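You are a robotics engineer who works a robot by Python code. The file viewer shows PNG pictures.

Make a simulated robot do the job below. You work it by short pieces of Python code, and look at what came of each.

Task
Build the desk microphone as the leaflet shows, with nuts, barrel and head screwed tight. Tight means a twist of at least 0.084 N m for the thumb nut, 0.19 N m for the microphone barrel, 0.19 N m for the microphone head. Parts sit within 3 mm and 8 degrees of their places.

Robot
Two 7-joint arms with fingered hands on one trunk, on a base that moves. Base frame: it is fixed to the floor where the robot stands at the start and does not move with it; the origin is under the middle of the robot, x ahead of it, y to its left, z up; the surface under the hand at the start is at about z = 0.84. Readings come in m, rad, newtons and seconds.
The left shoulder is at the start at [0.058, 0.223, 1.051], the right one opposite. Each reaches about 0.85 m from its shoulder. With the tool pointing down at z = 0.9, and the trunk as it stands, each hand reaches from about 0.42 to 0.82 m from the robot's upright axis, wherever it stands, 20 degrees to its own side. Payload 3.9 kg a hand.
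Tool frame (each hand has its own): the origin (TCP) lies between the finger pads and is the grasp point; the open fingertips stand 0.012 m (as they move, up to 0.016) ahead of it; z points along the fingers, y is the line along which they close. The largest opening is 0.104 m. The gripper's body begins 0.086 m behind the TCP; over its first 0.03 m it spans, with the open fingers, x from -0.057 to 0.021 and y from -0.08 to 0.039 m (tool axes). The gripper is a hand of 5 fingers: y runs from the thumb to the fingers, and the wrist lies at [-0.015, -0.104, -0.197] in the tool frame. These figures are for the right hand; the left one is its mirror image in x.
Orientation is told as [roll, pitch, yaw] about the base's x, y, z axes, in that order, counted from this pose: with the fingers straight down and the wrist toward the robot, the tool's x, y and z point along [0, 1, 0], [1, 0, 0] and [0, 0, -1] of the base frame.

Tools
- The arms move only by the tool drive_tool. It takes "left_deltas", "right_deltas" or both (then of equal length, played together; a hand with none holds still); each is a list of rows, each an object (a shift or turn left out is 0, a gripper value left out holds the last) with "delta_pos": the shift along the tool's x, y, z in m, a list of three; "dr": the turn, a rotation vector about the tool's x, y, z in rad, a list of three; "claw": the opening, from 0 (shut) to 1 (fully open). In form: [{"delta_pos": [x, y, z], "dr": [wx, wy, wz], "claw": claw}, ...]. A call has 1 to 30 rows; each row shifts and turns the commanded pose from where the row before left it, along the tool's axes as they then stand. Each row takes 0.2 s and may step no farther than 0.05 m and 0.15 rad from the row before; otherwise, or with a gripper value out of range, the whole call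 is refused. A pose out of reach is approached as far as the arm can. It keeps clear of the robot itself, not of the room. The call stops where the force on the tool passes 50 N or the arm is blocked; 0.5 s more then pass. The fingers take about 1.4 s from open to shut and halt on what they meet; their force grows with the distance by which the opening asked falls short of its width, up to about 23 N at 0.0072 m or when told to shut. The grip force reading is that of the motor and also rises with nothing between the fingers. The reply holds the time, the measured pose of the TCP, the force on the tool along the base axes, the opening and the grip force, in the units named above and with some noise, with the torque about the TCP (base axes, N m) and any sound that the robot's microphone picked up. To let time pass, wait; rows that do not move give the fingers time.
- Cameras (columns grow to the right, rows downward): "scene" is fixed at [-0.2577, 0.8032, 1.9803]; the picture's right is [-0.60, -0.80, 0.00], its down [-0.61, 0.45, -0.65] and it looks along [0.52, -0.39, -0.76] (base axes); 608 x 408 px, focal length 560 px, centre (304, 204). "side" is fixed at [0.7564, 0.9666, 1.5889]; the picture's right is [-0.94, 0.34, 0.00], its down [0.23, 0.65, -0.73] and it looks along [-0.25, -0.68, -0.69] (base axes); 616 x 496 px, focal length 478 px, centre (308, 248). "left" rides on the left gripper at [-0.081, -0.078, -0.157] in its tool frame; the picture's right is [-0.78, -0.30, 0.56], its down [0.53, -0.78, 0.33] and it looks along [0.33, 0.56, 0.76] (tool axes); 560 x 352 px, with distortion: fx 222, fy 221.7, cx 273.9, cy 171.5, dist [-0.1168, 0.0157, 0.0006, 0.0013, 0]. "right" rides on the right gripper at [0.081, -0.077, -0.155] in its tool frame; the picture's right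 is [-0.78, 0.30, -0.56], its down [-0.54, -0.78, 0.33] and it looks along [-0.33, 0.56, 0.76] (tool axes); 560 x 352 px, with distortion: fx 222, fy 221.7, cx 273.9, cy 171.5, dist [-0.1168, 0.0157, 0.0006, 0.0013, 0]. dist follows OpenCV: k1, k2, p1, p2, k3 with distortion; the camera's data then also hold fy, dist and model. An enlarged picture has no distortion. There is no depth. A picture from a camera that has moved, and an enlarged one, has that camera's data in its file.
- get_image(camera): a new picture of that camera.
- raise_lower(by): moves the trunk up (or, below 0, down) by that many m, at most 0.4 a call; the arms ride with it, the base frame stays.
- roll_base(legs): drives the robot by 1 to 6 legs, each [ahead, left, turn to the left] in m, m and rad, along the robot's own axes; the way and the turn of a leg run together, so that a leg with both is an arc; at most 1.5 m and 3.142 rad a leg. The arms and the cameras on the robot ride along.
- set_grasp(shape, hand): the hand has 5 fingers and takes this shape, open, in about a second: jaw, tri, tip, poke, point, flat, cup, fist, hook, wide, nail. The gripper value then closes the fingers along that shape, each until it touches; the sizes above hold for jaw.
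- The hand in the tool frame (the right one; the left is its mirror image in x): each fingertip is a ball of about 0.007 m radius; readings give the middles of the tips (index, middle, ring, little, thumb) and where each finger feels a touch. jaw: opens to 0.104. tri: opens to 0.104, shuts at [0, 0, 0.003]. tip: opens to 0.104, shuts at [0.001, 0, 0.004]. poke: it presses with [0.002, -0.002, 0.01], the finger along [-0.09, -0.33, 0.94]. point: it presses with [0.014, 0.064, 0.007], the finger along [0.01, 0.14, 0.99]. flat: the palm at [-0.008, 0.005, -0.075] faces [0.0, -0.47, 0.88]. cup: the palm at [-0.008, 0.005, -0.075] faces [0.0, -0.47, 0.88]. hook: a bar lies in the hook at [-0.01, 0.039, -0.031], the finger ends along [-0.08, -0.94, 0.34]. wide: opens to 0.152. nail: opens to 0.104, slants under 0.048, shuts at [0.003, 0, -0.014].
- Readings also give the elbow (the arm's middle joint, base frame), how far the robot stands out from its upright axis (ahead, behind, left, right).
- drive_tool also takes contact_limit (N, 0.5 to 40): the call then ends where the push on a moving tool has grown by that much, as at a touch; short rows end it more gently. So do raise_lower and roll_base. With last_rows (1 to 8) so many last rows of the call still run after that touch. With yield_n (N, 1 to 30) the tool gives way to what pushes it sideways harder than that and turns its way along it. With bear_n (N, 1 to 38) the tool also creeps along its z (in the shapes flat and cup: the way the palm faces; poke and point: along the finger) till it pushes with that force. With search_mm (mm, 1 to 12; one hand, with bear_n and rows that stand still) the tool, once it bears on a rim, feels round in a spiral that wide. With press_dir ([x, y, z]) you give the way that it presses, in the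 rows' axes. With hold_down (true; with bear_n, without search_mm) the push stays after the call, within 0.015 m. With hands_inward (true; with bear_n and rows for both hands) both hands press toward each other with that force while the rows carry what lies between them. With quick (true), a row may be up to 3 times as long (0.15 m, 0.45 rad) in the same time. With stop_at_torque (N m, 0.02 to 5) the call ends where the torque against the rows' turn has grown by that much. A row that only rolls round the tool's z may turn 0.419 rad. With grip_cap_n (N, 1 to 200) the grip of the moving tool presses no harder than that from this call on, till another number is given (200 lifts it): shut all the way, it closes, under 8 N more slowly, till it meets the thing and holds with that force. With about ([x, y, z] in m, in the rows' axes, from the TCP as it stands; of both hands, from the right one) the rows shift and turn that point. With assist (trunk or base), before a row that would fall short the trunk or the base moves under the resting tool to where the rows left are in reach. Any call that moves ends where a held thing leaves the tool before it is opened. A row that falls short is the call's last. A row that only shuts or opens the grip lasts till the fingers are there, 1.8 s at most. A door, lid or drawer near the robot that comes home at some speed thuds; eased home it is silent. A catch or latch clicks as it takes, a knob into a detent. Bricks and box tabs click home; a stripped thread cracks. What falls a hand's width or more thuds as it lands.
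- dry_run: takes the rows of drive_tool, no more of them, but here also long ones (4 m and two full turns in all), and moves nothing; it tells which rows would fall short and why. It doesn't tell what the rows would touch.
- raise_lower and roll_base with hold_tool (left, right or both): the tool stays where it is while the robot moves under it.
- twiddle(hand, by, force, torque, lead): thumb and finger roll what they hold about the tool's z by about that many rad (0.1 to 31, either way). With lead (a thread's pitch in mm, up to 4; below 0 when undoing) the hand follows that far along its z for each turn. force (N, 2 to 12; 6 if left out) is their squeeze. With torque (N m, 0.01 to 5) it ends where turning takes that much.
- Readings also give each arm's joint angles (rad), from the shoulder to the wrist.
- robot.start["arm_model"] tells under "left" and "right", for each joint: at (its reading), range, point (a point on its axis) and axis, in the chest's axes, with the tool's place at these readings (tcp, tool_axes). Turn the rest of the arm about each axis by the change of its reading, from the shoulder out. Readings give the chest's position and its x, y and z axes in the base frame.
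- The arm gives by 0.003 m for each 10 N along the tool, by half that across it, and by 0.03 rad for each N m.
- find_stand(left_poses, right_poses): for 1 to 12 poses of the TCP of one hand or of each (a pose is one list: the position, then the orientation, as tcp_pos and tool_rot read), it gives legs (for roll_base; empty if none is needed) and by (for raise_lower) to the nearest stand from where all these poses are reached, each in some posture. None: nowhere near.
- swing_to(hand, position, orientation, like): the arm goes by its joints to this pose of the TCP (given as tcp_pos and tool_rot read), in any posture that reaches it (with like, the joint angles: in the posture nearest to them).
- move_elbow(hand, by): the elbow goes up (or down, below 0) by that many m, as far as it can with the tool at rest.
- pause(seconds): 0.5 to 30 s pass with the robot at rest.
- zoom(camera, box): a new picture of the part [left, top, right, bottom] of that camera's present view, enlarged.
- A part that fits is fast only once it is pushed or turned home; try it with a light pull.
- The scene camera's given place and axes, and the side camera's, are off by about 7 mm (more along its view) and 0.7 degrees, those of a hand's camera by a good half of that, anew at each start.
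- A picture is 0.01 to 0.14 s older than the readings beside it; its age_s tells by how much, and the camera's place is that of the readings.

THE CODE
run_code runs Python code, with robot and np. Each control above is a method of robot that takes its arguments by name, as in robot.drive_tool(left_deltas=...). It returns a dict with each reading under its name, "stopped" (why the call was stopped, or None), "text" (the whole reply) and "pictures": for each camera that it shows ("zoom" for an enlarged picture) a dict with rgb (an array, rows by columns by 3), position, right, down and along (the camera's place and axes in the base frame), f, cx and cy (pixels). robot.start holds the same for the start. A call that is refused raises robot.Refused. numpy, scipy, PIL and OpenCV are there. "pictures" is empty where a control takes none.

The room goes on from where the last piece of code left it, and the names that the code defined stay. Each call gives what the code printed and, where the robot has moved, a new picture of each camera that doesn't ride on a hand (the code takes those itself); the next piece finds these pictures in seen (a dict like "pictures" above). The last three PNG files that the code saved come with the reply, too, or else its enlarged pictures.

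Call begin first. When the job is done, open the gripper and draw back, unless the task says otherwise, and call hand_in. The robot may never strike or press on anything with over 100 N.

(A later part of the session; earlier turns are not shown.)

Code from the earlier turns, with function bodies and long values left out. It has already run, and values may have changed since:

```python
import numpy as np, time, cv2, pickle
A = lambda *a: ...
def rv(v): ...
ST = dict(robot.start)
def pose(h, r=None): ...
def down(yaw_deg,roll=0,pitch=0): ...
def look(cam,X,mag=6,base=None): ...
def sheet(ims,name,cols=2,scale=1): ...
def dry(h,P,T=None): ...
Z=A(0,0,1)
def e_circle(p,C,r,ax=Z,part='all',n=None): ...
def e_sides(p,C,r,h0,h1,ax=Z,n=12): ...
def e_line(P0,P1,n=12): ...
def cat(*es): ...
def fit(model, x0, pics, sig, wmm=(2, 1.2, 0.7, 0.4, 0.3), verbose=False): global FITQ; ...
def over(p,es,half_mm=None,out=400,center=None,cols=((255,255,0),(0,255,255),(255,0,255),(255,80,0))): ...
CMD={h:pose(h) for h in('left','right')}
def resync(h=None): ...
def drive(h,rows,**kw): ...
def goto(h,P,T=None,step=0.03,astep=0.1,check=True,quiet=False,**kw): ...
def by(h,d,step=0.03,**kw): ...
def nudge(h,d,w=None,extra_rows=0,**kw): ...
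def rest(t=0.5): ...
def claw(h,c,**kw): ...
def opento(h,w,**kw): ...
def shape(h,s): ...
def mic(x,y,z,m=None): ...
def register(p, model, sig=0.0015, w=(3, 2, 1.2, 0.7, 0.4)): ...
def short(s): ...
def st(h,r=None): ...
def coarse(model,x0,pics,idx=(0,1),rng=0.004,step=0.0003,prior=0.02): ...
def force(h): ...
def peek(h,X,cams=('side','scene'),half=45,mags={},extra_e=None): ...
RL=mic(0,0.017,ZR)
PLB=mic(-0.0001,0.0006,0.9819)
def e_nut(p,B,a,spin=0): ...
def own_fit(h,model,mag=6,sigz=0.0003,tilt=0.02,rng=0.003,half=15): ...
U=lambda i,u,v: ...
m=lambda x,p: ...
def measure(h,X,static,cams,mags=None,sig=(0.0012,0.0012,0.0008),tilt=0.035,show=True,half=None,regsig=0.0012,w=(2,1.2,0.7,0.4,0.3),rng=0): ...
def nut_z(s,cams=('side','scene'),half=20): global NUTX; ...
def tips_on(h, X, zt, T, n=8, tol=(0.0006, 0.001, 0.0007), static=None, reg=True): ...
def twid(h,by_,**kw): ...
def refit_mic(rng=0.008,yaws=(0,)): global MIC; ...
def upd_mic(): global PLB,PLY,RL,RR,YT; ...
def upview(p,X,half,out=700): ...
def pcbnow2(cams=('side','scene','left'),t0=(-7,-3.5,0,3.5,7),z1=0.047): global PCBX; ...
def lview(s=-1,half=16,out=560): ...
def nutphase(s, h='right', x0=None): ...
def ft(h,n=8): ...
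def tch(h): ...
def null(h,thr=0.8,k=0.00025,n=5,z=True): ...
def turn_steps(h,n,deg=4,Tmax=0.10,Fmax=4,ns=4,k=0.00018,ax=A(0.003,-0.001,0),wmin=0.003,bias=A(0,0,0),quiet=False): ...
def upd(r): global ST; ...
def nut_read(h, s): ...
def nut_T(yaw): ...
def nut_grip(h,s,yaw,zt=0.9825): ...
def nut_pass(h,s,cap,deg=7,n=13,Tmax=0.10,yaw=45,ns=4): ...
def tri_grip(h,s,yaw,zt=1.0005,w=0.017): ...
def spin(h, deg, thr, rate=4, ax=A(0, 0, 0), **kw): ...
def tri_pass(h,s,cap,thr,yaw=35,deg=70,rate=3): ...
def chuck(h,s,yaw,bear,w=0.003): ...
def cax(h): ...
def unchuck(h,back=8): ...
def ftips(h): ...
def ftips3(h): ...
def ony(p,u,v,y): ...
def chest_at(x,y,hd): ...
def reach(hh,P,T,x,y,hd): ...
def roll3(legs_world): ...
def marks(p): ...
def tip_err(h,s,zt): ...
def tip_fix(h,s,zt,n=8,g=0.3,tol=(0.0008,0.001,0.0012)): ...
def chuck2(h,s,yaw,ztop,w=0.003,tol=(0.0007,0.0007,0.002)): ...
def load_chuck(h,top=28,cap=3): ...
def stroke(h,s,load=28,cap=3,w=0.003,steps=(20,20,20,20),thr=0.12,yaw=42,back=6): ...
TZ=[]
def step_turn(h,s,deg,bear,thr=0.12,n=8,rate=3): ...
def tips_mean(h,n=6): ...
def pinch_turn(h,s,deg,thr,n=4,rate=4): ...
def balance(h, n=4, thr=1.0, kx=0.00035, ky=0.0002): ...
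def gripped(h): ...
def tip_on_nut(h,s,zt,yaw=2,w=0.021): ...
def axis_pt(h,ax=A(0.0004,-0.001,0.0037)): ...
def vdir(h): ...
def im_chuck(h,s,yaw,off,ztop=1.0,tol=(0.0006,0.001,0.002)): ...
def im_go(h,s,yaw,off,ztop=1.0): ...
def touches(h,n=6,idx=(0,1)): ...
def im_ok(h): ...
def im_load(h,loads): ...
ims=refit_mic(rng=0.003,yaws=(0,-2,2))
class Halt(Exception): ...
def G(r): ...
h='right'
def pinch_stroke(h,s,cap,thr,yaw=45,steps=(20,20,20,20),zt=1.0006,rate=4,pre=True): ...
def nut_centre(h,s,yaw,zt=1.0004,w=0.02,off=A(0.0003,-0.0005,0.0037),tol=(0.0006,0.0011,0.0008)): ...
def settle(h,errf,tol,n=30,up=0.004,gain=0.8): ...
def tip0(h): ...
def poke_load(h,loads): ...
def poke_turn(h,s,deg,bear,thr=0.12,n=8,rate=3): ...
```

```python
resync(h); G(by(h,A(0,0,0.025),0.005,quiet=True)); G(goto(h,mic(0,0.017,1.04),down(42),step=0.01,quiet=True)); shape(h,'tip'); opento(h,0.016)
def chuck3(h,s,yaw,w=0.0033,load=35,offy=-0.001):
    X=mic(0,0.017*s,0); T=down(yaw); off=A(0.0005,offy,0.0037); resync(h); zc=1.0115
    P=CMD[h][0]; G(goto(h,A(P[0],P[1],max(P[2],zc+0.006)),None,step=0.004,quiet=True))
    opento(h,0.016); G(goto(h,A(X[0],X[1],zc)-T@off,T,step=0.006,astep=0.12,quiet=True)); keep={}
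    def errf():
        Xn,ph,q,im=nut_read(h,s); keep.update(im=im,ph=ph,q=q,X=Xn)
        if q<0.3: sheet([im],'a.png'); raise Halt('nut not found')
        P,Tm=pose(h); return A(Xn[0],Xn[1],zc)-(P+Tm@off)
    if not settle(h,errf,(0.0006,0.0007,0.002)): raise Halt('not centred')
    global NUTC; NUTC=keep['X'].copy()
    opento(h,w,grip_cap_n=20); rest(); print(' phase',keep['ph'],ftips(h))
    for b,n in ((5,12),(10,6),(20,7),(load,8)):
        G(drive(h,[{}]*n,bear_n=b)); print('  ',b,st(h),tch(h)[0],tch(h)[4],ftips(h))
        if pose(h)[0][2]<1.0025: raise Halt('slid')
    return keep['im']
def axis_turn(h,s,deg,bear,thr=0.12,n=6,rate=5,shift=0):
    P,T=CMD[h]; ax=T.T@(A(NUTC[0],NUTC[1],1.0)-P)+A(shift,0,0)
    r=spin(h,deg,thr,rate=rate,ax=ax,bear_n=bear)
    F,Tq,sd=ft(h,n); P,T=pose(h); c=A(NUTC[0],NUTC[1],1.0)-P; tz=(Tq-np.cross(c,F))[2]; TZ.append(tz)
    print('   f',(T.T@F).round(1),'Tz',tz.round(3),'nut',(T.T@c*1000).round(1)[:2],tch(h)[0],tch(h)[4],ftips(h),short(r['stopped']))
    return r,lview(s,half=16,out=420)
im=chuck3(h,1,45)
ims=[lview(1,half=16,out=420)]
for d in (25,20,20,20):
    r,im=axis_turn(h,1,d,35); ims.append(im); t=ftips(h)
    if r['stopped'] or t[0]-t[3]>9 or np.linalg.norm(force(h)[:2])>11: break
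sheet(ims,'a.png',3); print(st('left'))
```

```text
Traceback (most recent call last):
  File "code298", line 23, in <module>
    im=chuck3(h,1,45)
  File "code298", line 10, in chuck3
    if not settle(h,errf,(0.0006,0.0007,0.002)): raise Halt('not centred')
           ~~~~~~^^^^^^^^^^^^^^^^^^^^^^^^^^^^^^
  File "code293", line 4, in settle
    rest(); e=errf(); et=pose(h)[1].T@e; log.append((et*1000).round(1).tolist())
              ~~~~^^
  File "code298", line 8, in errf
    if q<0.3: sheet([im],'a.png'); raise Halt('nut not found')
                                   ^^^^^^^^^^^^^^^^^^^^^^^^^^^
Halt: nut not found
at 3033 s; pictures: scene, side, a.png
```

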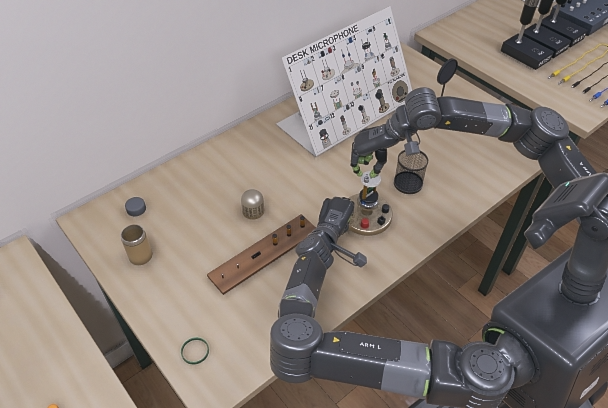

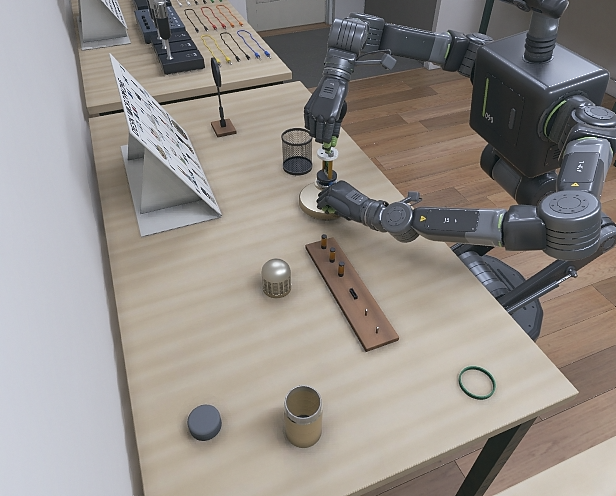

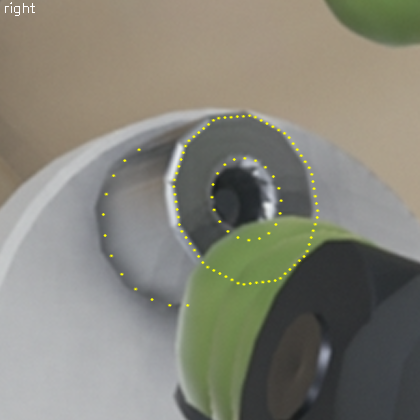

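```python
def nut_read(h,s):
    X=mic(0,0.017*s,0.9889+0.0108); p=look(h,X,6)
    def m(x,p):
        t=x[3]+np.arange(13)*np.pi/6; V=X+x[:3]+0.0065*np.c_[np.cos(t),np.sin(t),0*t]
        return cat(*[e_line(V[i],V[i+1],6) for i in range(12)],e_circle(p,X+x[:3],0.0031,n=20),e_circle(p,X+x[:3]-Z*0.0108,0.0064,part='near',n=24))
    best=None; x0=coarse(m,A(0,0,0.0003,0),[p],rng=0.006,step=0.00025)
    for ph in np.radians([0,10,20]):
        x=x0.copy(); x[3]=ph; x=fit(m,x,[p],[0.0005,0.0005,0.0001,0.1],(0.6,0.3,0.2))
        if best is None or FITQ[0]>best[0]: best=(FITQ[0],x)
    q,x=best; return X+x[:3],round(np.degrees(x[3])%30,1),q,over(p,[m(x,p)],16,420)
ims=refit_mic(rng=0.004); print(nut_read(h,1)[:3],mic(0,0.017,1))
im=chuck3(h,1,45)
ims=[lview(1,half=16,out=420)]
for d in (25,20,20,20):
    r,im=axis_turn(h,1,d,35); ims.append(im); t=ftips(h)
    if r['stopped'] or t[0]-t[3]>9 or np.linalg.norm(force(h)[:2])>11: break
sheet(ims,'a.png',3); print(st('left'))
```

```text
MIC [0.3916 0.0922 0.0515] moved [-0.5 -1.2] -1.1 [0.3, 0.5, 0.0, 0.65]
(array([0.3914, 0.1105, 1.    ]), np.float64(3.1), 0.31) [0.3908 0.1092 1.    ]
 settled 9 [[1.1, -1.0, -1.5], [-1.1, -0.6, 0.3], [-0.6, -0.5, -0.1]]
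 phase 3.8 [ 0.8  9.1  4.8 -0.3 -8.5  2.9]
   5 r p=[0.3919 0.1123 1.0079] rpy=[ 0.   0.2 45. ] F=[-0.1 -0.3  3.3] T=[-0.02, 0.05, 0.01] w=0.0023 g=0.0 None [0.0, -8.6, 10.1] [ 0.8  9.1  4.8 -0.3 -8.5  2.9]
   10 r p=[0.3915 0.111  1.0069] rpy=[ 0.  -0.1 45. ] F=[-0.2 -0.7  8.1] T=[-0.05, 0.09, 0.03] w=0.0055 g=0.0 [-0.4, 3.5, 8.1] [0.2, -8.9, 7.6] [  1.5   9.2   4.4   0.  -10.4   2.7]
   20 r p=[0.3914 0.1125 1.0073] rpy=[ 0.  -0.5 45. ] F=[-0.8 -1.5 17.8] T=[-0.08, 0.06, 0.0] w=0.0054 g=7.0 [0.8, 2.7, 6.1] [-1.4, -4.5, 6.7] [ 2.5  4.4  2.4 -1.1 -6.7  1. ]
   35 r p=[0.3911 0.1127 1.0072] rpy=[-0.2 -1.2 44.9] F=[-0.5 -2.1 32.7] T=[-0.09, 0.07, -0.01] w=0.0048 g=6.1 [1.0, 3.4, 5.3] [-0.5, -6.3, 7.5] [ 2.5  4.4  2.4 -0.9 -5.8  1. ]
spin thr 0.12: turned 24.9 r p=[0.391  0.1129 1.0066] rpy=[-0.2 -1.1 20. ] F=[-3.1 -1.6 35.1] T=[-0.18, 0.18, 0.05] w=0.0047 g=6.4 
   f [  0.7  -2.2 -35. ] Tz 0.018 nut [-2.2 -0.5] [0.2, 1.7, 6.5] [-4.0, -8.1, 7.2] [ 1.8  2.2  1.8 -5.4 -7.4  0.7] None
spin thr 0.12: turned 20.0 r p=[0.3938 0.1128 1.0058] rpy=[-0.6 -1.  -0.1] F=[-1.6  2.4 35.2] T=[-0.15, 0.16, 0.04] w=0.005 g=4.6 
   f [  2.6  -1.6 -35.3] Tz 0.039 nut [-2.8 -2.8] [0.7, 0.8, 7.4] [-6.6, -6.4, 6.8] [ 1.8  2.2  1.8 -8.2 -7.   1.1] None
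l p=[0.4076 0.14   0.8646] rpy=[  0.6 -41.4 -60.5] F=[ 3.1 -0.4 21.6] T=[-0.14, -0.04, 0.02] w=0.0001 g=0.0
at 3069 s; pictures: scene, side, a.png
```

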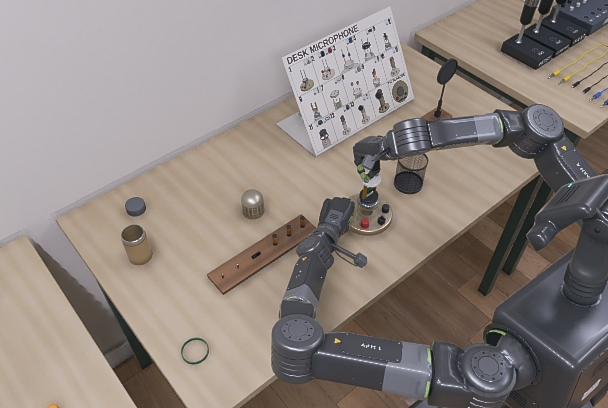

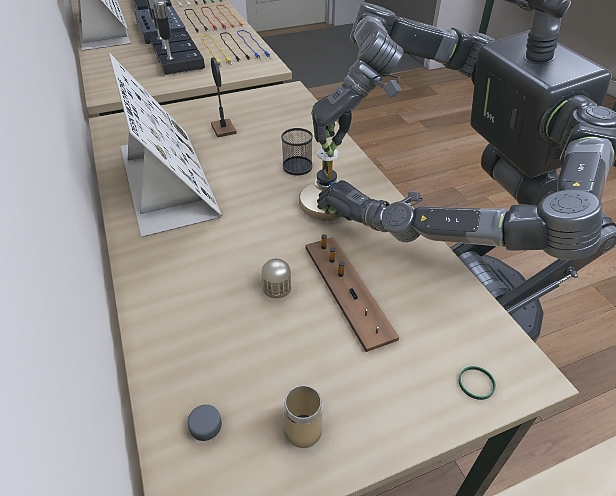

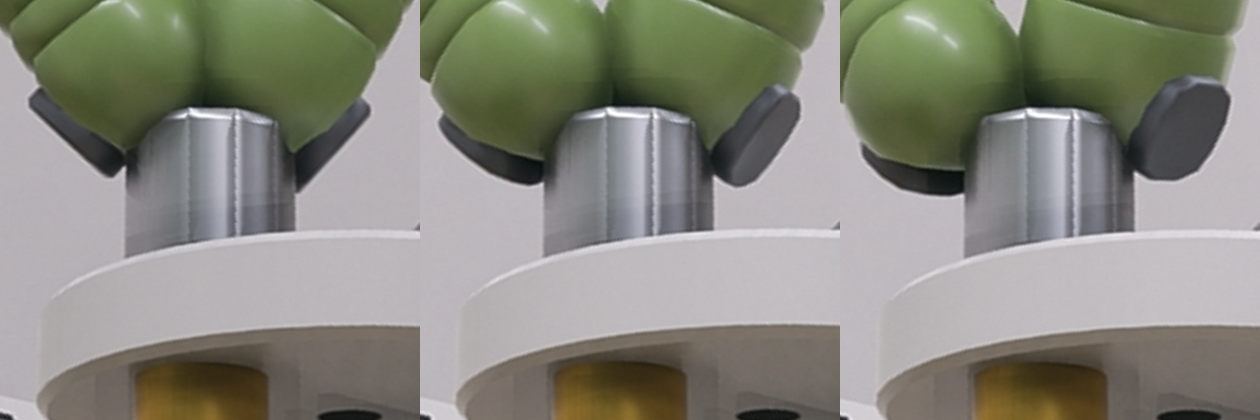

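```python
def unchuck(h,back=8,ztop=1.0145):
    if back: spin(h,-back,None,rate=4,ax=T_ax(h))
    for k in range(22):
        F=force(h)
        if F[2]<0.6 and np.linalg.norm(F[:2])<1.2: break
        if k==4: claw(h,0,grip_cap_n=2)
        nudge(h,np.r_[np.clip(F[:2]*0.00015,-0.0006,0.0006),np.clip(F[2]*0.00018,0.0007,0.0025)],extra_rows=2)
    resync(h)
    for k in range(4):
        if pose(h)[0][2]>ztop-0.002: break
        r=goto(h,np.r_[CMD[h][0][:2],ztop],None,step=0.002,quiet=True,contact_limit=3)
    opento(h,0.016); rest()
    if pose(h)[0][2]<ztop-0.004 or any(t is not None for t in tch(h)): print(st(h),tch(h)); raise Halt('not free')
def T_ax(h): P,T=CMD[h]; return T.T@(A(NUTC[0],NUTC[1],1.0)-P)
def tilted(yaw,t): return down(yaw)@rv(A(0,np.radians(t),0))
print(tilted(0,17)[:,0])
def chuck4(h,s,yaw,tilt=17,w=0.003,loads=(10,20,30),cap=11,offy=-0.001):
    X=mic(0,0.017*s,0); T=tilted(yaw,tilt); off=A(0.0005,offy,0.0037); resync(h); zc=1.0115
    P=CMD[h][0]; G(goto(h,A(P[0],P[1],max(P[2],zc+0.006)),None,step=0.004,quiet=True))
    opento(h,0.016); G(goto(h,A(X[0],X[1],zc+0.003)-T@off,T,step=0.006,astep=0.12,quiet=True)); G(goto(h,A(X[0],X[1],zc)-T@off,T,step=0.003,quiet=True)); keep={}
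    def errf():
        Xn,ph,q,im=nut_read(h,s); keep.update(im=im,ph=ph,q=q,X=Xn)
        if q<0.25: sheet([im],'a.png'); raise Halt('nut not found')
        P,Tm=pose(h); return A(Xn[0],Xn[1],zc)-(P+Tm@off)
    if not settle(h,errf,(0.0007,0.0008,0.002)): raise Halt('not centred')
    global NUTC; NUTC=keep['X'].copy()
    opento(h,w,grip_cap_n=cap); rest(); print(' phase',keep['ph'],((NUTC-X)[:2]*1000).round(1),ftips(h))
    for i,b in enumerate((5,)+tuple(loads)):
        G(drive(h,[{}]*(12 if i==0 else 7),bear_n=b,press_dir=vdir(h)))
        if i==2: claw(h,0,grip_cap_n=cap)
        print('  ',b,st(h),tch(h)[0],tch(h)[4],ftips(h))
        if pose(h)[0][2]<1.002: raise Halt('slid')
    return keep['im']
def axis_turn(h,s,deg,bear,thr=0.12,n=6,rate=4,shift=0):
    r=spin(h,deg,thr,rate=rate,ax=T_ax(h)+A(shift,0,0),bear_n=bear,press_dir=vdir(h))
    F,Tq,sd=ft(h,n); P,T=pose(h); c=A(NUTC[0],NUTC[1],1.0)-P; tz=(Tq-np.cross(c,F))[2]; TZ.append(tz)
    print('   F',F.round(1),'Tz',tz.round(3),'nut',(T.T@c*1000).round(1)[:2],tch(h)[0],tch(h)[4],ftips(h),short(r['stopped']))
    return r,lview(s,half=16,out=420)
unchuck(h,back=20); print(st(h))
for yw in(45,0,-30): print(dry(h,mic(0,0.017,1.015),tilted(yw,17))['text'].split('\n')[0][:150])
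```

```text
[0.     0.9563 0.2924]
spin thr None: turned -19.9 r p=[0.3918 0.1124 1.0048] rpy=[-0.2 -1.1 19.9] F=[-2.4 -0.6 35.9] T=[-0.18, 0.11, -0.05] w=0.0058 g=6.5 
r p=[0.3918 0.1112 1.015 ] rpy=[-0.3 -0.1 19.9] F=[ 0.2  0.1 -0.2] T=[-0.01, 0.03, 0.01] w=0.0124 g=0.1
every row is in reach
every row is in reach
every row is in reach
at 3088 s; pictures: scene, side
```

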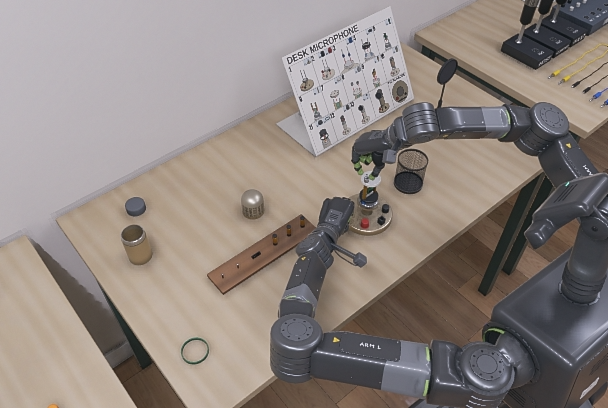

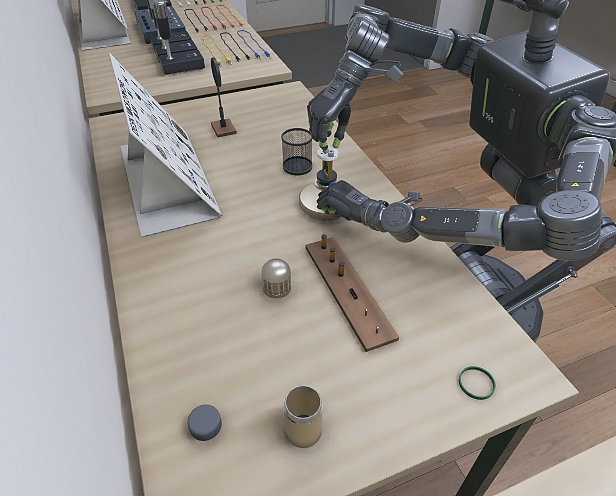

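```python
def run_turns(h,s,steps,load,thr=0.12,**kw):
    ims=[lview(s,half=16,out=420)]
    for d in steps:
        r,im=axis_turn(h,s,d,load,thr,**kw); ims.append(im); t=ftips(h)
        if r['stopped'] or t[0]-t[3]>9 or np.linalg.norm(force(h)[:2])>11 or pose(h)[0][2]<1.002: break
    sheet(ims,'a.png',3); print(' left',force('left').round(1)); return r
im=chuck4(h,1,42)
r=run_turns(h,1,(20,20,20,15),30)
```

```text
settled 6 [[0.6, 0.2, 2.8], [0.6, 1.7, 1.0], [-0.2, 0.3, 1.3]]
 phase 1.6 [0.4 0.3] [ 1.   8.6  5.3 -0.1 -8.7  3.3]
   5 r p=[0.3917 0.1091 1.0073] rpy=[17.2  0.  42. ] F=[-0.2 -0.4  3. ] T=[0.01, 0.02, 0.0] w=0.0053 g=7.9 None None [ 1.7  4.6  2.8  1.2 -6.   2.5]
   10 r p=[0.3914 0.1091 1.0071] rpy=[17.1 -0.2 41.9] F=[-0.4 -1.7  8.9] T=[-0.04, 0.03, 0.0] w=0.0063 g=10.1 [-0.1, 3.7, 7.2] [0.0, -5.2, 6.5] [ 2.4  5.7  2.3  1.2 -6.   2.5]
   20 r p=[0.3903 0.1086 1.0057] rpy=[17.2 -0.7 41.9] F=[ 0.1 -2.1 18.9] T=[0.01, 0.01, 0.0] w=0.0065 g=11.2 [0.1, 5.0, 7.1] [0.0, -4.9, 6.8] [ 2.4  5.7  2.3  0.6 -5.3  1.3]
   30 r p=[0.3903 0.1085 1.0056] rpy=[17.2 -1.1 41.9] F=[ 0.2 -3.8 28. ] T=[-0.02, 0.08, 0.03] w=0.0065 g=10.8 [-0.1, 5.5, 7.8] [-0.1, -4.9, 8.2] [ 2.4  5.7  2.3  1.6 -5.   2. ]
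spin thr 0.12: turned 19.7 r p=[0.3896 0.1084 1.0059] rpy=[17.  -1.3 22.2] F=[-1.9 -3.4 30. ] T=[-0.04, 0.14, 0.14] w=0.0064 g=10.8 
   F [-2.6 -3.  30.4] Tz 0.09 nut [-1.3  1.6] [-0.1, 7.0, 8.3] [-1.9, -5.1, 8.0] [ 1.3  6.4  3.1  0.  -4.5  1.2] None
spin thr 0.12: turned 19.8 r p=[0.3894 0.1091 1.0064] rpy=[17.  -1.3  2.5] F=[-4.  -3.4 30.2] T=[-0.07, 0.16, 0.05] w=0.0061 g=11.0 
   F [-4.4 -2.8 30.8] Tz 0.073 nut [-1.6  1.7] [-0.2, 6.2, 8.0] [-3.7, -5.2, 7.3] [ 1.3  6.4  3.1 -2.4 -4.6  0.9] None
spin thr 0.12: turned 20.2 r p=[0.389  0.1103 1.0054] rpy=[ 16.8  -1.7 -17.7] F=[-4.6 -0.9 30.2] T=[-0.06, 0.13, 0.13] w=0.0061 g=10.8 
   F [-5.  -1.6 30. ] Tz 0.087 nut [-1.7  2.1] [-1.5, 6.2, 8.5] [-5.6, -3.3, 6.5] [ 3.2  5.7  3.5 -3.6 -3.4 -0.2] None
spin thr 0.12: turned 14.9 r p=[0.3892 0.1106 1.0053] rpy=[ 16.7  -1.7 -32.6] F=[-1.8 -0.6 30.5] T=[-0.07, 0.06, 0.11] w=0.0061 g=10.5 
   F [-2.2 -0.2 31.1] Tz 0.11 nut [-1.4  2.1] [0.3, 6.2, 9.2] [-5.0, -4.4, 7.7] [ 3.2  5.7  3.5 -3.6 -3.4 -0.2] None
 left [ 2.3 -0.5 21.8]
at 3122 s; pictures: scene, side, a.png
```

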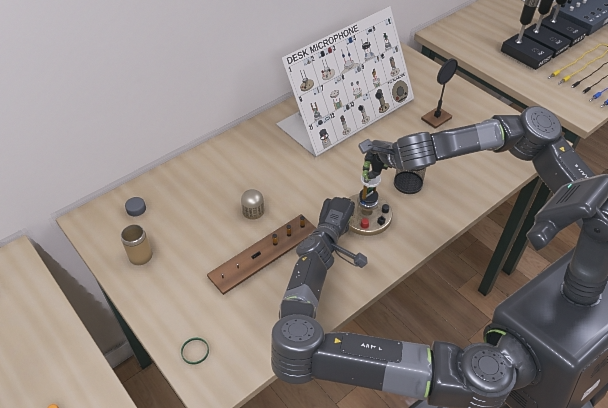

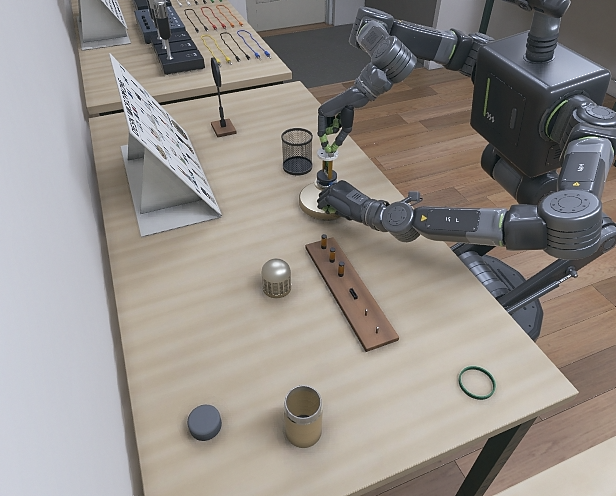

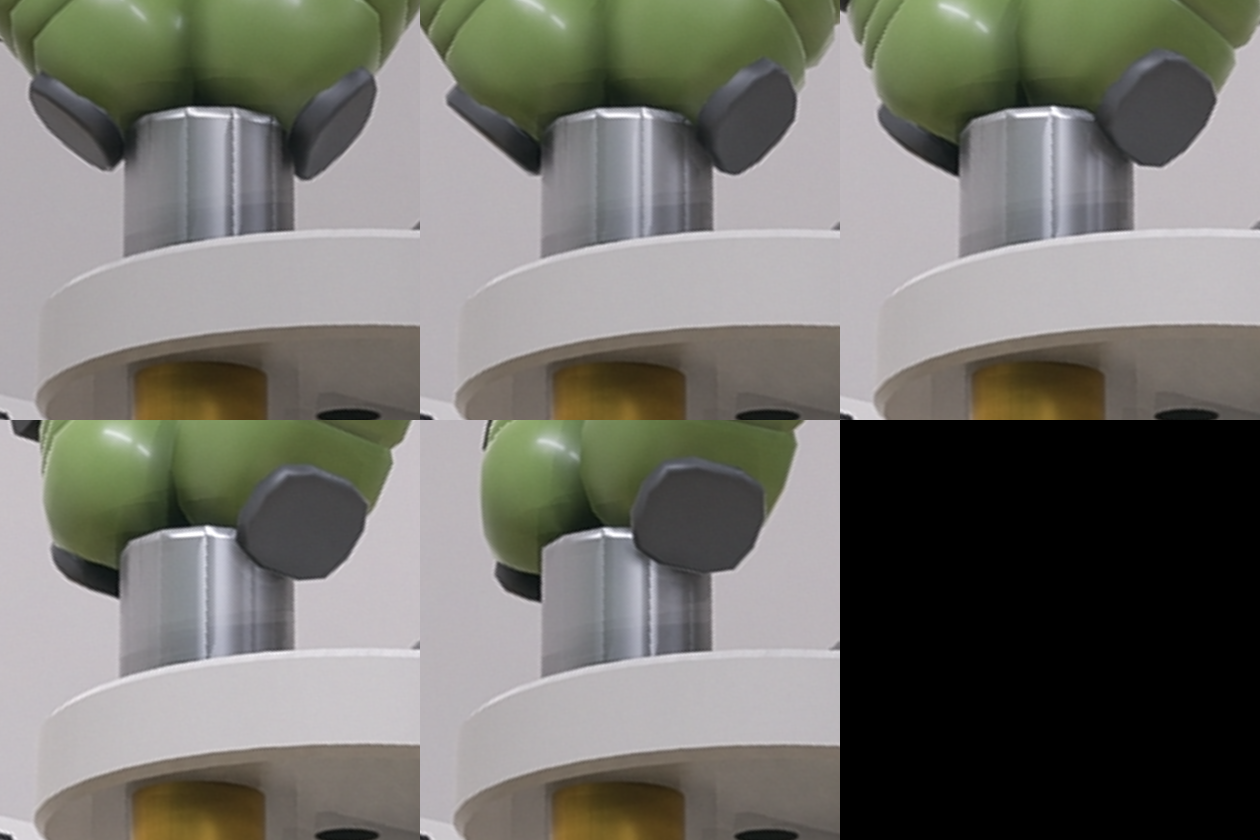

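```python
def tz_now(h,n=12):
    F,Tq,sd=ft(h,n); P,T=pose(h); c=A(NUTC[0],NUTC[1],1.0)-P; return round((Tq-np.cross(c,F))[2],3)
print('held torque',tz_now(h))
unchuck(h,back=18)
im=chuck4(h,1,42,tilt=19,loads=(10,20,32)); print('zero under load',tz_now(h))
r=run_turns(h,1,(22,14,14,14),32,thr=0.15,n=12)
```

```text
held torque 0.104
spin thr None: turned -17.6 r p=[0.3891 0.1093 1.0064] rpy=[ 16.7  -1.4 -15.2] F=[-1.7 -2.6 28. ] T=[0.03, 0.04, 0.01] w=0.0061 g=10.8 
 settled 2 [[1.2, 0.8, -0.7], [0.5, 0.6, 1.4]]
 phase 1.9 [0.5 0.1] [ 0.7  8.3  4.3  0.3 -9.5  3.2]
   5 r p=[0.3926 0.1088 1.0067] rpy=[19.3 -0.2 41.9] F=[-0.2 -0.3  2.7] T=[-0.03, 0.05, 0.02] w=0.0044 g=0.0 [0.8, 5.0, 8.9] [-1.0, -8.2, 7.3] [ 0.9  9.   4.   0.3 -9.5  3.2]
   10 r p=[0.3942 0.1073 1.002 ] rpy=[19.3  0.  41.9] F=[-0.2 -1.3  6.8] T=[-0.02, -0.02, -0.01] w=0.0048 g=5.0 [1.4, 4.9, 4.4] [-0.8, -7.2, 3.5] [  0.9  10.4   5.2  -2.  -12.3   3.3]
   20 r p=[0.3944 0.1042 0.9987] rpy=[19.1 -0.5 41.5] F=[ 3.9 -4.9 18.8] T=[-0.14, 0.09, -0.04] w=0.006 g=10.5 [5.3, 4.5, 5.2] [2.8, -5.8, 3.1] [  4.7   8.7   4.6   0.  -11.2   2. ]
Traceback (most recent call last):
  File "code302", line 5, in <module>
    im=chuck4(h,1,42,tilt=19,loads=(10,20,32)); print('zero under load',tz_now(h))
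  File "code300", line 32, in chuck4
    if pose(h)[0][2]<1.002: raise Halt('slid')
                            ^^^^^^^^^^^^^^^^^^
Halt: slid
at 3155 s; pictures: scene, side, 6053_zoom.png, 6057_zoom.png
```

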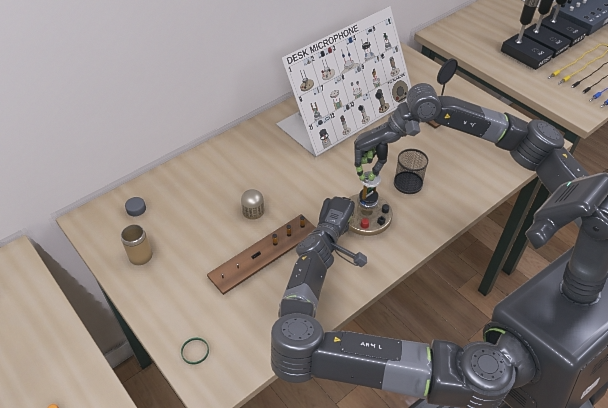

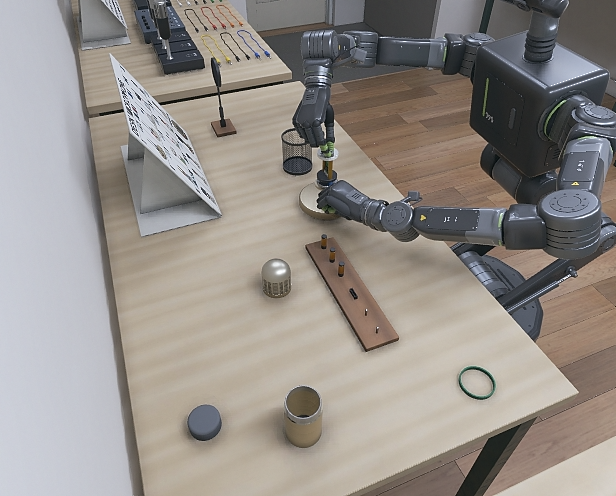

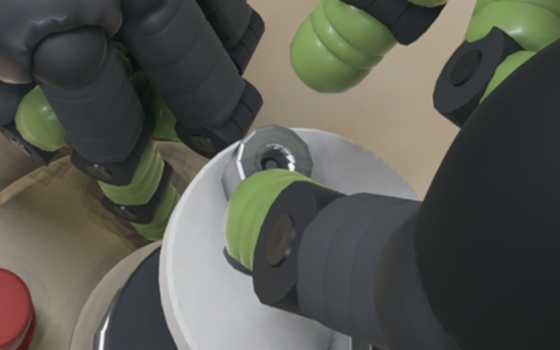

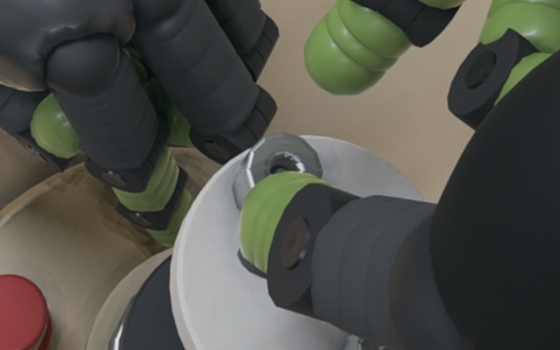

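```python
def escape(h,ztop=1.0165):
    claw(h,0,grip_cap_n=2)
    for k in range(16):
        F=force(h)
        if F[2]<1.0 and np.linalg.norm(F[:2])<1.5: break
        nudge(h,np.r_[np.clip(F[:2]*0.00015,-0.0006,0.0006),np.clip(F[2]*0.00015,0.0005,0.002)],extra_rows=2)
    opento(h,0.024); rest(); resync(h); print(st(h),tch(h))
    G(goto(h,np.r_[CMD[h][0][:2],ztop],None,step=0.002,quiet=True,contact_limit=3)); rest()
    if any(t is not None for t in tch(h)): raise Halt('not free')
escape(h); im0=lview(1,half=16,out=420)
def chuck4(h,s,yaw,tilt=17,w=0.003,loads=(10,20,30),cap=11,offy=-0.0007):
    X=mic(0,0.017*s,0); T=tilted(yaw,tilt); off=A(0.0005,offy,0.0037); zc=1.0115; keep={}
    def errf():
        Xn,ph,q,im=nut_read(h,s); keep.update(im=im,ph=ph,q=q,X=Xn)
        if q<0.22: sheet([im],'a.png'); raise Halt('nut not found')
        P,Tm=pose(h); return A(Xn[0],Xn[1],zc)-(P+Tm@off)
    global NUTC
    for attempt in range(6):
        resync(h); P=CMD[h][0]; goto(h,A(P[0],P[1],max(P[2],zc+0.006)),None,step=0.003,quiet=True); resync(h)
        opento(h,0.016); G(goto(h,A(X[0],X[1],zc+0.003)-T@off,T,step=0.006,astep=0.12,quiet=True)); G(goto(h,A(X[0],X[1],zc)-T@off,T,step=0.003,quiet=True))
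        if not settle(h,errf,(0.0007,0.0008,0.002)): raise Halt('not centred')
        NUTC=keep['X'].copy()
        opento(h,w,grip_cap_n=cap); rest(); print(' phase',keep['ph'],((NUTC-X)[:2]*1000).round(1),ftips(h))
        G(drive(h,[{}]*12,bear_n=5,press_dir=vdir(h))); rest(); t=ftips(h); print('   5',st(h),tch(h)[0],tch(h)[4],t)
        if ST[h+'_finger_force']>3 and t[1]-t[4]<14 and pose(h)[0][2]>1.004: break
    else: raise Halt('no hold')
    for i,b in enumerate(loads):
        G(drive(h,[{}]*7,bear_n=b,press_dir=vdir(h)))
        if pose(h)[0][2]<1.003: print(st(h)); raise Halt('slid')
        if i==1: claw(h,0,grip_cap_n=cap)
        print('  ',b,st(h),tch(h)[0],tch(h)[4],ftips(h))
    return keep['im']
im=chuck4(h,1,42,tilt=18,loads=(10,20,32)); print('zero under load',tz_now(h))
sheet([im0,im,lview(1,half=16,out=420)],'a.png',3)
```

```text
r p=[0.394  0.1053 1.0014] rpy=[19.1 -0.1 41.7] F=[-0.2  0.1  0.2] T=[0.0, 0.03, -0.02] w=0.0257 g=0.1 [None, None, None, None, None]
 settled 3 [[0.4, -1.2, 0.9], [0.8, -0.3, -1.9], [-0.0, 0.5, -1.2]]
 phase 5.8 [0.2 1. ] [ 1.1  7.8  4.3  0.2 -9.2  3.5]
   5 r p=[0.3917 0.1093 1.0079] rpy=[18.   0.1 42.4] F=[-0.5  0.2  6.2] T=[0.0, 0.04, 0.01] w=0.0051 g=5.2 None [-1.4, -4.8, 7.8] [ 1.7  7.2  3.3  1.1 -7.7  1.9]
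r p=[0.3927 0.1098 1.011 ] rpy=[17.8  0.1 42.4] F=[ 0.4 -0.2  0.2] T=[0.01, 0.0, -0.02] w=0.0 g=0.2 STOP=stopped in row 6 (right hand): the held thing left the tool 
 settled 4 [[2.6, 0.6, 0.3], [1.1, 1.1, 0.8], [0.3, -0.7, 0.0]]
 phase 2.4 [0.2 0.8] [ 0.6  8.5  3.7 -0.8 -8.9  3.3]
   5 r p=[0.3918 0.1075 1.0074] rpy=[17.9  0.  41.9] F=[ 0.4 -0.2  5.3] T=[-0.02, 0.02, 0.04] w=0.0043 g=0.0 [-0.1, 6.3, 8.7] [-1.1, -7.3, 7.5] [  1.1   8.8   3.8   0.1 -10.1   3.4]
 settled 1 [[0.3, 0.6, 0.7]]
 phase 2.7 [0.2 1.4] [ 1.3  9.8  3.4  0.1 -9.8  3.7]
   5 r p=[0.3922 0.1092 1.0057] rpy=[18.  -0.5 42.3] F=[-0.4 -0.9  5. ] T=[0.0, 0.04, 0.0] w=0.0049 g=7.5 None None [ 1.8  4.9  3.3  0.6 -6.1  1.8]
   10 r p=[0.3919 0.1091 1.0056] rpy=[18.  -0.6 42.1] F=[ 0.  -1.6  9.4] T=[-0.03, 0.04, 0.0] w=0.005 g=6.8 None None [ 2.1  6.6  3.4  0.6 -6.1  1.8]
   20 r p=[0.3911 0.109  1.0065] rpy=[18.2 -1.  42.2] F=[ 0.5 -0.9 19.2] T=[0.01, 0.0, -0.01] w=0.0056 g=11.1 [0.4, 5.2, 8.6] [-0.9, -5.3, 7.7] [ 2.1  6.6  3.4  0.7 -5.7  1.6]
   32 r p=[0.3911 0.1089 1.0065] rpy=[18.2 -1.7 42.1] F=[ 2.5 -2.3 29.6] T=[0.06, 0.0, -0.02] w=0.005 g=11.4 [-0.2, 5.1, 8.1] [-1.2, -5.3, 7.7] [ 2.1  6.6  3.4  0.7 -5.7  1.6]
zero under load -0.001
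at 3215 s; pictures: scene, side, a.png
```

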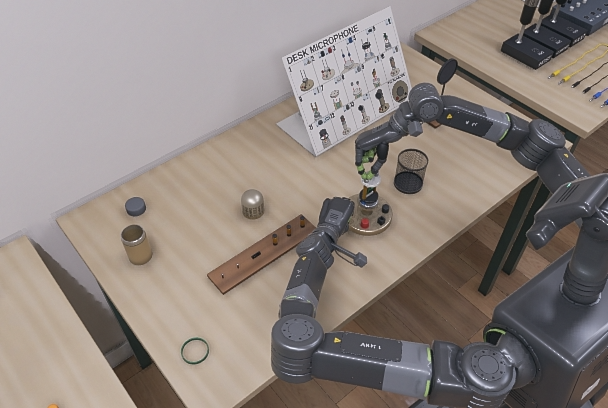

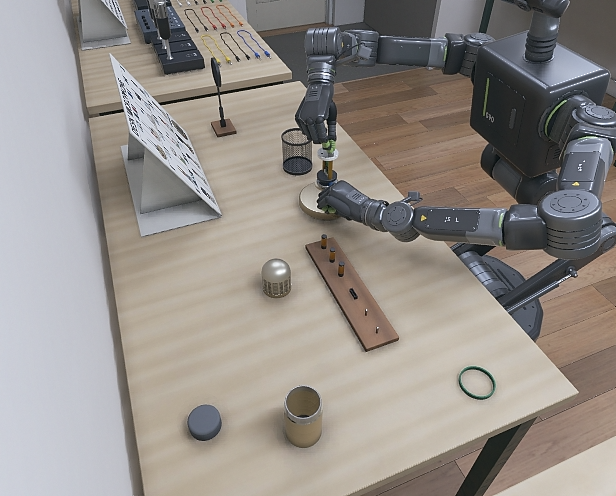

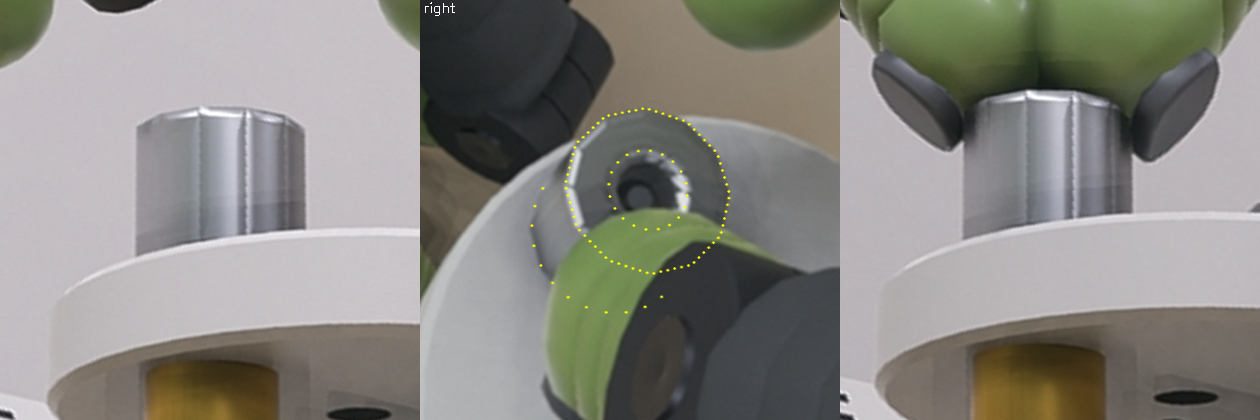

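```python
r=run_turns(h,1,(22,14,14,14),32,thr=0.14,n=12)
```

```text
spin thr 0.14: turned 21.5 r p=[0.3892 0.1081 1.0061] rpy=[18.4 -1.5 20.6] F=[ 0.2 -3.8 31.1] T=[0.02, 0.02, 0.1] w=0.005 g=10.9 
   F [-0.6 -2.  31.4] Tz 0.086 nut [-0.3  2.4] [-0.4, 4.9, 8.1] [-3.0, -3.5, 7.3] [ 3.4  5.3  3.  -1.1 -3.7  0.6] None
spin thr 0.14: turned 14.1 r p=[0.3884 0.1093 1.0066] rpy=[18.2 -1.8  6.5] F=[-0.6 -1.5 31.4] T=[-0.03, 0.01, 0.12] w=0.005 g=11.0 
   F [-0.1 -1.5 31.1] Tz 0.119 nut [-1.1  2.5] [-0.9, 5.5, 8.8] [-3.4, -4.0, 7.3] [ 3.4  5.3  3.  -1.7 -4.4  0.5] None
spin thr 0.14: turned 13.9 r p=[0.388  0.1098 1.0066] rpy=[18.2 -2.  -7.5] F=[ 0.5 -2.2 32.6] T=[0.03, -0.04, 0.14] w=0.0049 g=10.9 
   F [ 0.4 -1.3 32. ] Tz 0.139 nut [-0.9  2.6] [-1.3, 6.3, 8.7] [-3.0, -3.7, 8.2] [ 3.4  5.3  3.  -1.7 -4.4  0.5] None
spin thr 0.14: turned 13.8 r p=[0.3882 0.1102 1.0056] rpy=[ 17.9  -2.3 -21.4] F=[-0.5 -1.  32.7] T=[0.01, 0.02, 0.14] w=0.0049 g=10.8 
   F [-0.3 -0.2 33.1] Tz 0.137 nut [-0.4  2.2] [-1.0, 6.3, 9.3] [-4.0, -4.3, 8.8] [ 3.4  5.3  3.  -3.4 -2.5 -0.6] None
 left [ 3.8 -1.4 21.8]
at 3236 s; pictures: scene, side, a.png
```

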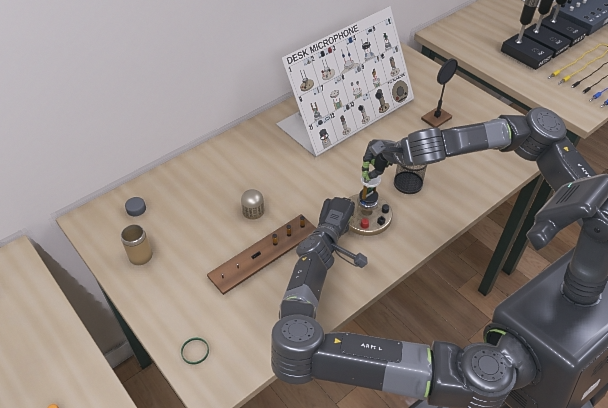

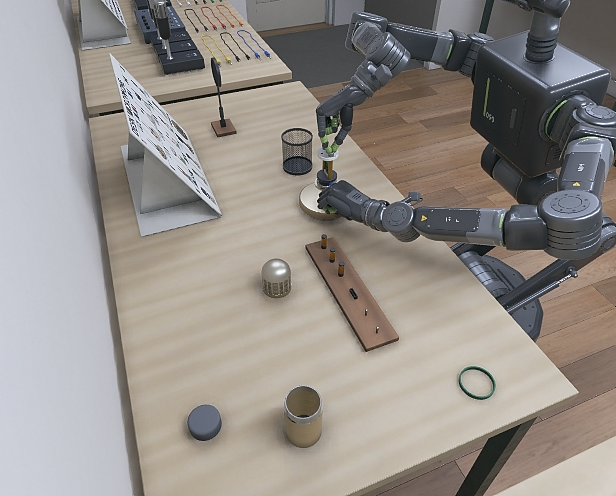

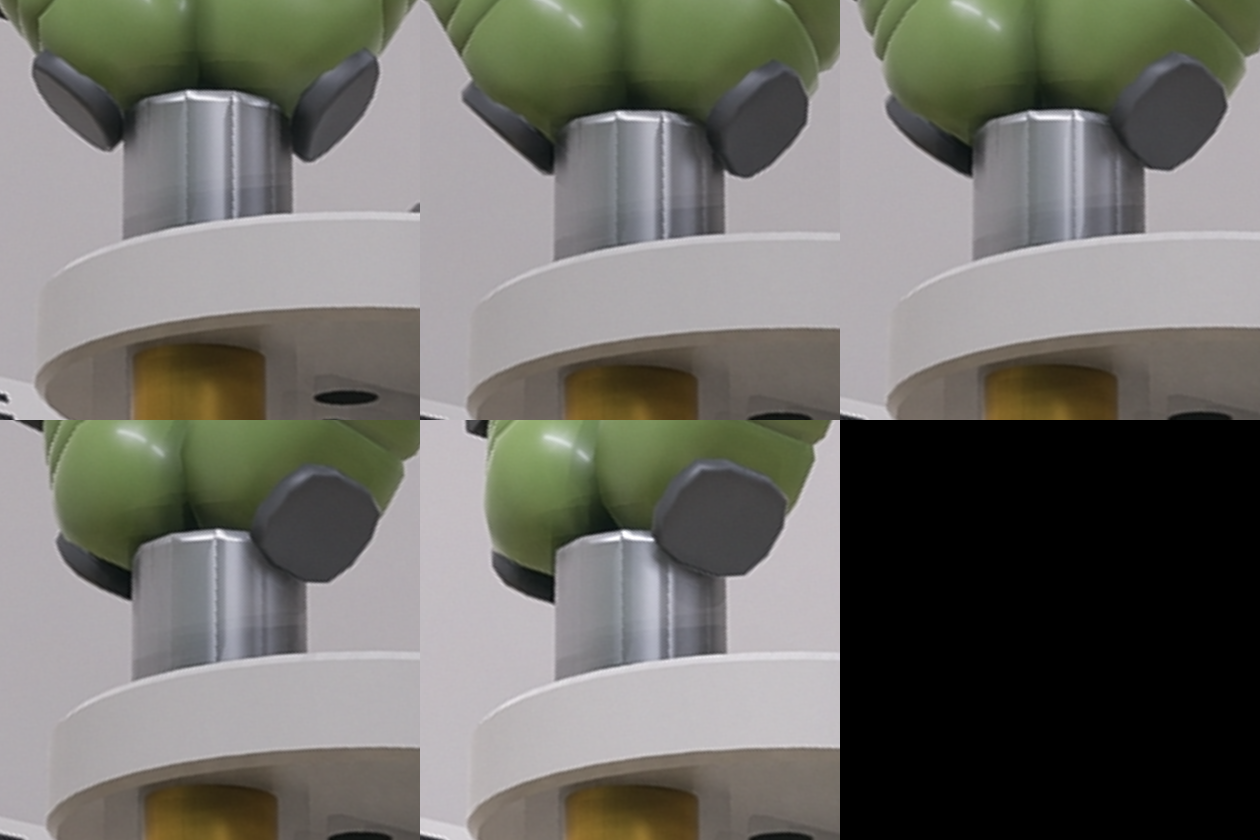

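```python
unchuck(h,back=22); print(st(h), nut_read(h,1)[1:3])
G(by(h,A(0,0,0.01),0.004,quiet=True))
im=chuck4(h,-1,42,tilt=18,loads=(10,20,32)); print('zero under load',tz_now(h))
ims=[lview(-1,half=16,out=420)]
for d in (22,14,14,14,12):
    r,im=axis_turn(h,-1,d,32,0.14,n=12); ims.append(im); t=ftips(h)
    if r['stopped'] or t[0]-t[3]>9 or np.linalg.norm(force(h)[:2])>11 or pose(h)[0][2]<1.002 or TZ[-1]>0.128: break
sheet(ims,'a.png',3); print(' left',force('left').round(1))
```

```text
spin thr None: turned -21.7 r p=[0.3895 0.1085 1.0065] rpy=[17.9 -2.2  0.3] F=[-2.  -2.7 31.4] T=[0.03, 0.04, -0.01] w=0.005 g=11.0 
r p=[0.3901 0.1094 1.0139] rpy=[17.2 -1.   0.4] F=[-0.1  0.1  0.4] T=[0.02, 0.0, -0.03] w=0.0165 g=0.1 (np.float64(4.2), 0.48)
 settled 2 [[1.4, 1.0, -0.3], [-0.7, -0.3, 0.3]]
 phase 14.6 [-0.8  0.9] [  0.5   9.    3.8  -0.2 -10.3   2.9]
   5 r p=[0.3915 0.0755 1.0075] rpy=[18.2 -0.3 42.1] F=[ 0.1 -0.7  5.8] T=[0.02, 0.0, 0.0] w=0.0023 g=3.4 [-0.1, 4.1, 7.7] None [ 1.5  5.1  3.1  0.8 -6.9  2.9]
   10 r p=[0.3914 0.0756 1.0073] rpy=[18.2 -0.5 42.1] F=[ 0.  -0.5  9.2] T=[0.0, 0.05, 0.02] w=0.0033 g=1.1 [0.1, 4.6, 6.4] [-0.8, -6.0, 8.4] [ 1.5  5.1  3.1  0.8 -6.9  2.9]
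   20 r p=[0.3915 0.0755 1.0072] rpy=[18.4 -1.  42. ] F=[ 0.1 -0.7 19.4] T=[-0.03, 0.09, -0.01] w=0.0014 g=11.2 [0.7, 2.8, 6.9] [-1.7, -5.3, 6.8] [ 1.5  5.1  3.1  1.1 -5.9  2.2]
   32 r p=[0.3912 0.0753 1.0072] rpy=[18.2 -1.4 41.9] F=[ 0.9 -1.  30. ] T=[0.04, 0.02, 0.01] w=0.0013 g=11.4 [0.1, 3.4, 7.3] [-1.6, -5.0, 8.2] [ 1.5  5.1  3.1  1.1 -5.9  2.2]
zero under load 0.018
spin thr 0.14: turned 21.7 r p=[0.3913 0.0775 1.0079] rpy=[18.3 -1.7 20.2] F=[-1.3 -0.1 30.8] T=[0.04, 0.06, 0.16] w=0.0006 g=11.4 
   F [-1.7  0.3 31.2] Tz 0.125 nut [-3.7 -0.4] [-2.1, 4.8, 8.8] [-2.0, -3.7, 7.1] [ 1.5  5.1  3.1 -2.1 -5.   2.1] None
spin thr 0.14: turned 13.8 r p=[0.3906 0.077  1.0073] rpy=[18.1 -1.5  6.4] F=[-4.8  1.1 31.5] T=[-0.07, 0.12, 0.11] w=0.0007 g=10.9 
   F [-4.9  0.5 31.4] Tz 0.141 nut [-3.2  0.8] [-3.1, 5.0, 8.8] [-5.2, -3.8, 8.2] [ 1.9  5.6  4.4 -4.  -3.8  1.1] None
 left [ 3.4  0.7 21.6]
at 3286 s; pictures: scene, side, a.png
```

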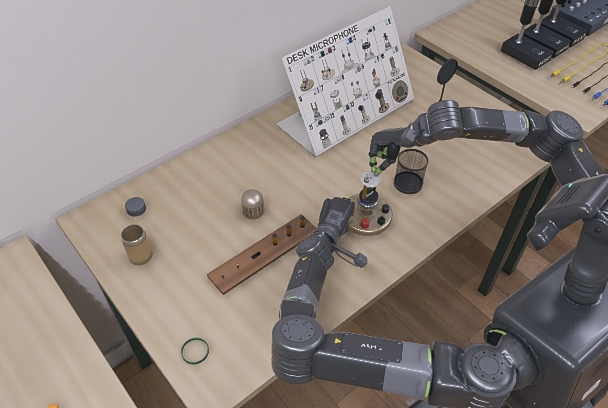

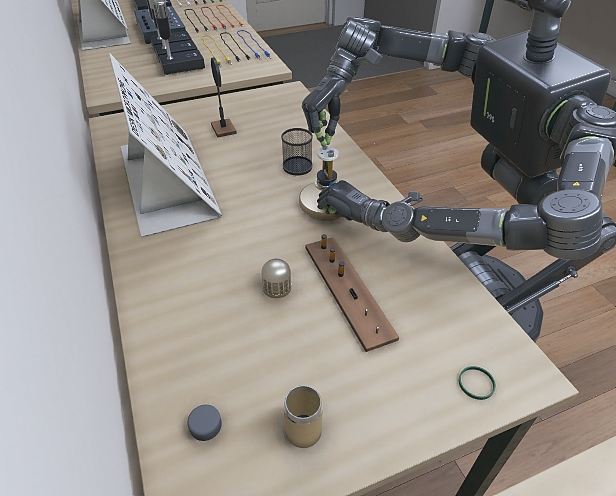

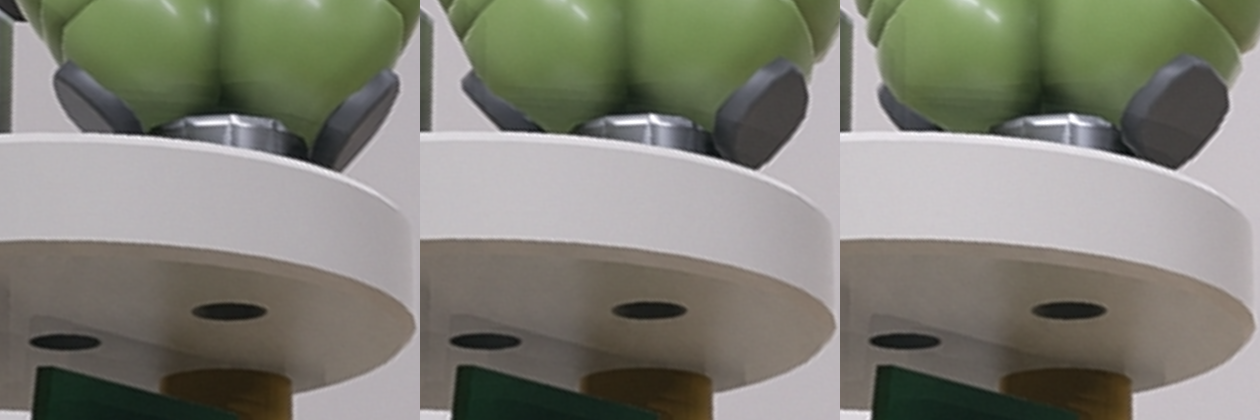

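```python
unchuck(h,back=26); print(st(h), nut_read(h,-1)[1:3])
G(by(h,A(-0.01,-0.02,0.06),0.008,quiet=True)); G(goto(h,mic(-0.04,-0.07,1.10),down(15),step=0.015,quiet=True))
X=mic(0,0,0.982); p=look('left',X,4)
stat=lambda p: cat(*[e_sides(p,mic(0,0.017*s,0),0.005,0.932,0.972,Z,10) for s in(1,-1)],e_circle(p,PLB+Z*0.0005,0.0243,part='all'))
p=register(p,stat,0.002); print(p['reg'],p['regq'])
holes=cat(*[e_circle(p,mic(x,0,0.9819),0.0025,n=20) for x in(-0.0145,0,0.0145)])
sheet([over(p,[holes,stat(p)],32,700,center=X),upview(p,X,32,700)],'a.png',2)
```

```text
spin thr None: turned -25.4 r p=[0.3913 0.0758 1.0066] rpy=[18.4 -1.7 31.7] F=[ 0.5 -1.7 30.5] T=[0.03, 0.01, -0.04] w=0.0009 g=10.6 
r p=[0.3934 0.0765 1.0137] rpy=[17.9 -0.3 31.9] F=[ 0.1  0.1 -0.2] T=[0.04, -0.03, -0.02] w=0.0174 g=0.1 (np.float64(13.1), 0.49)
[-0.003   0.0023 -0.0013] 0.4
at 3307 s; pictures: scene, side, a.png
```

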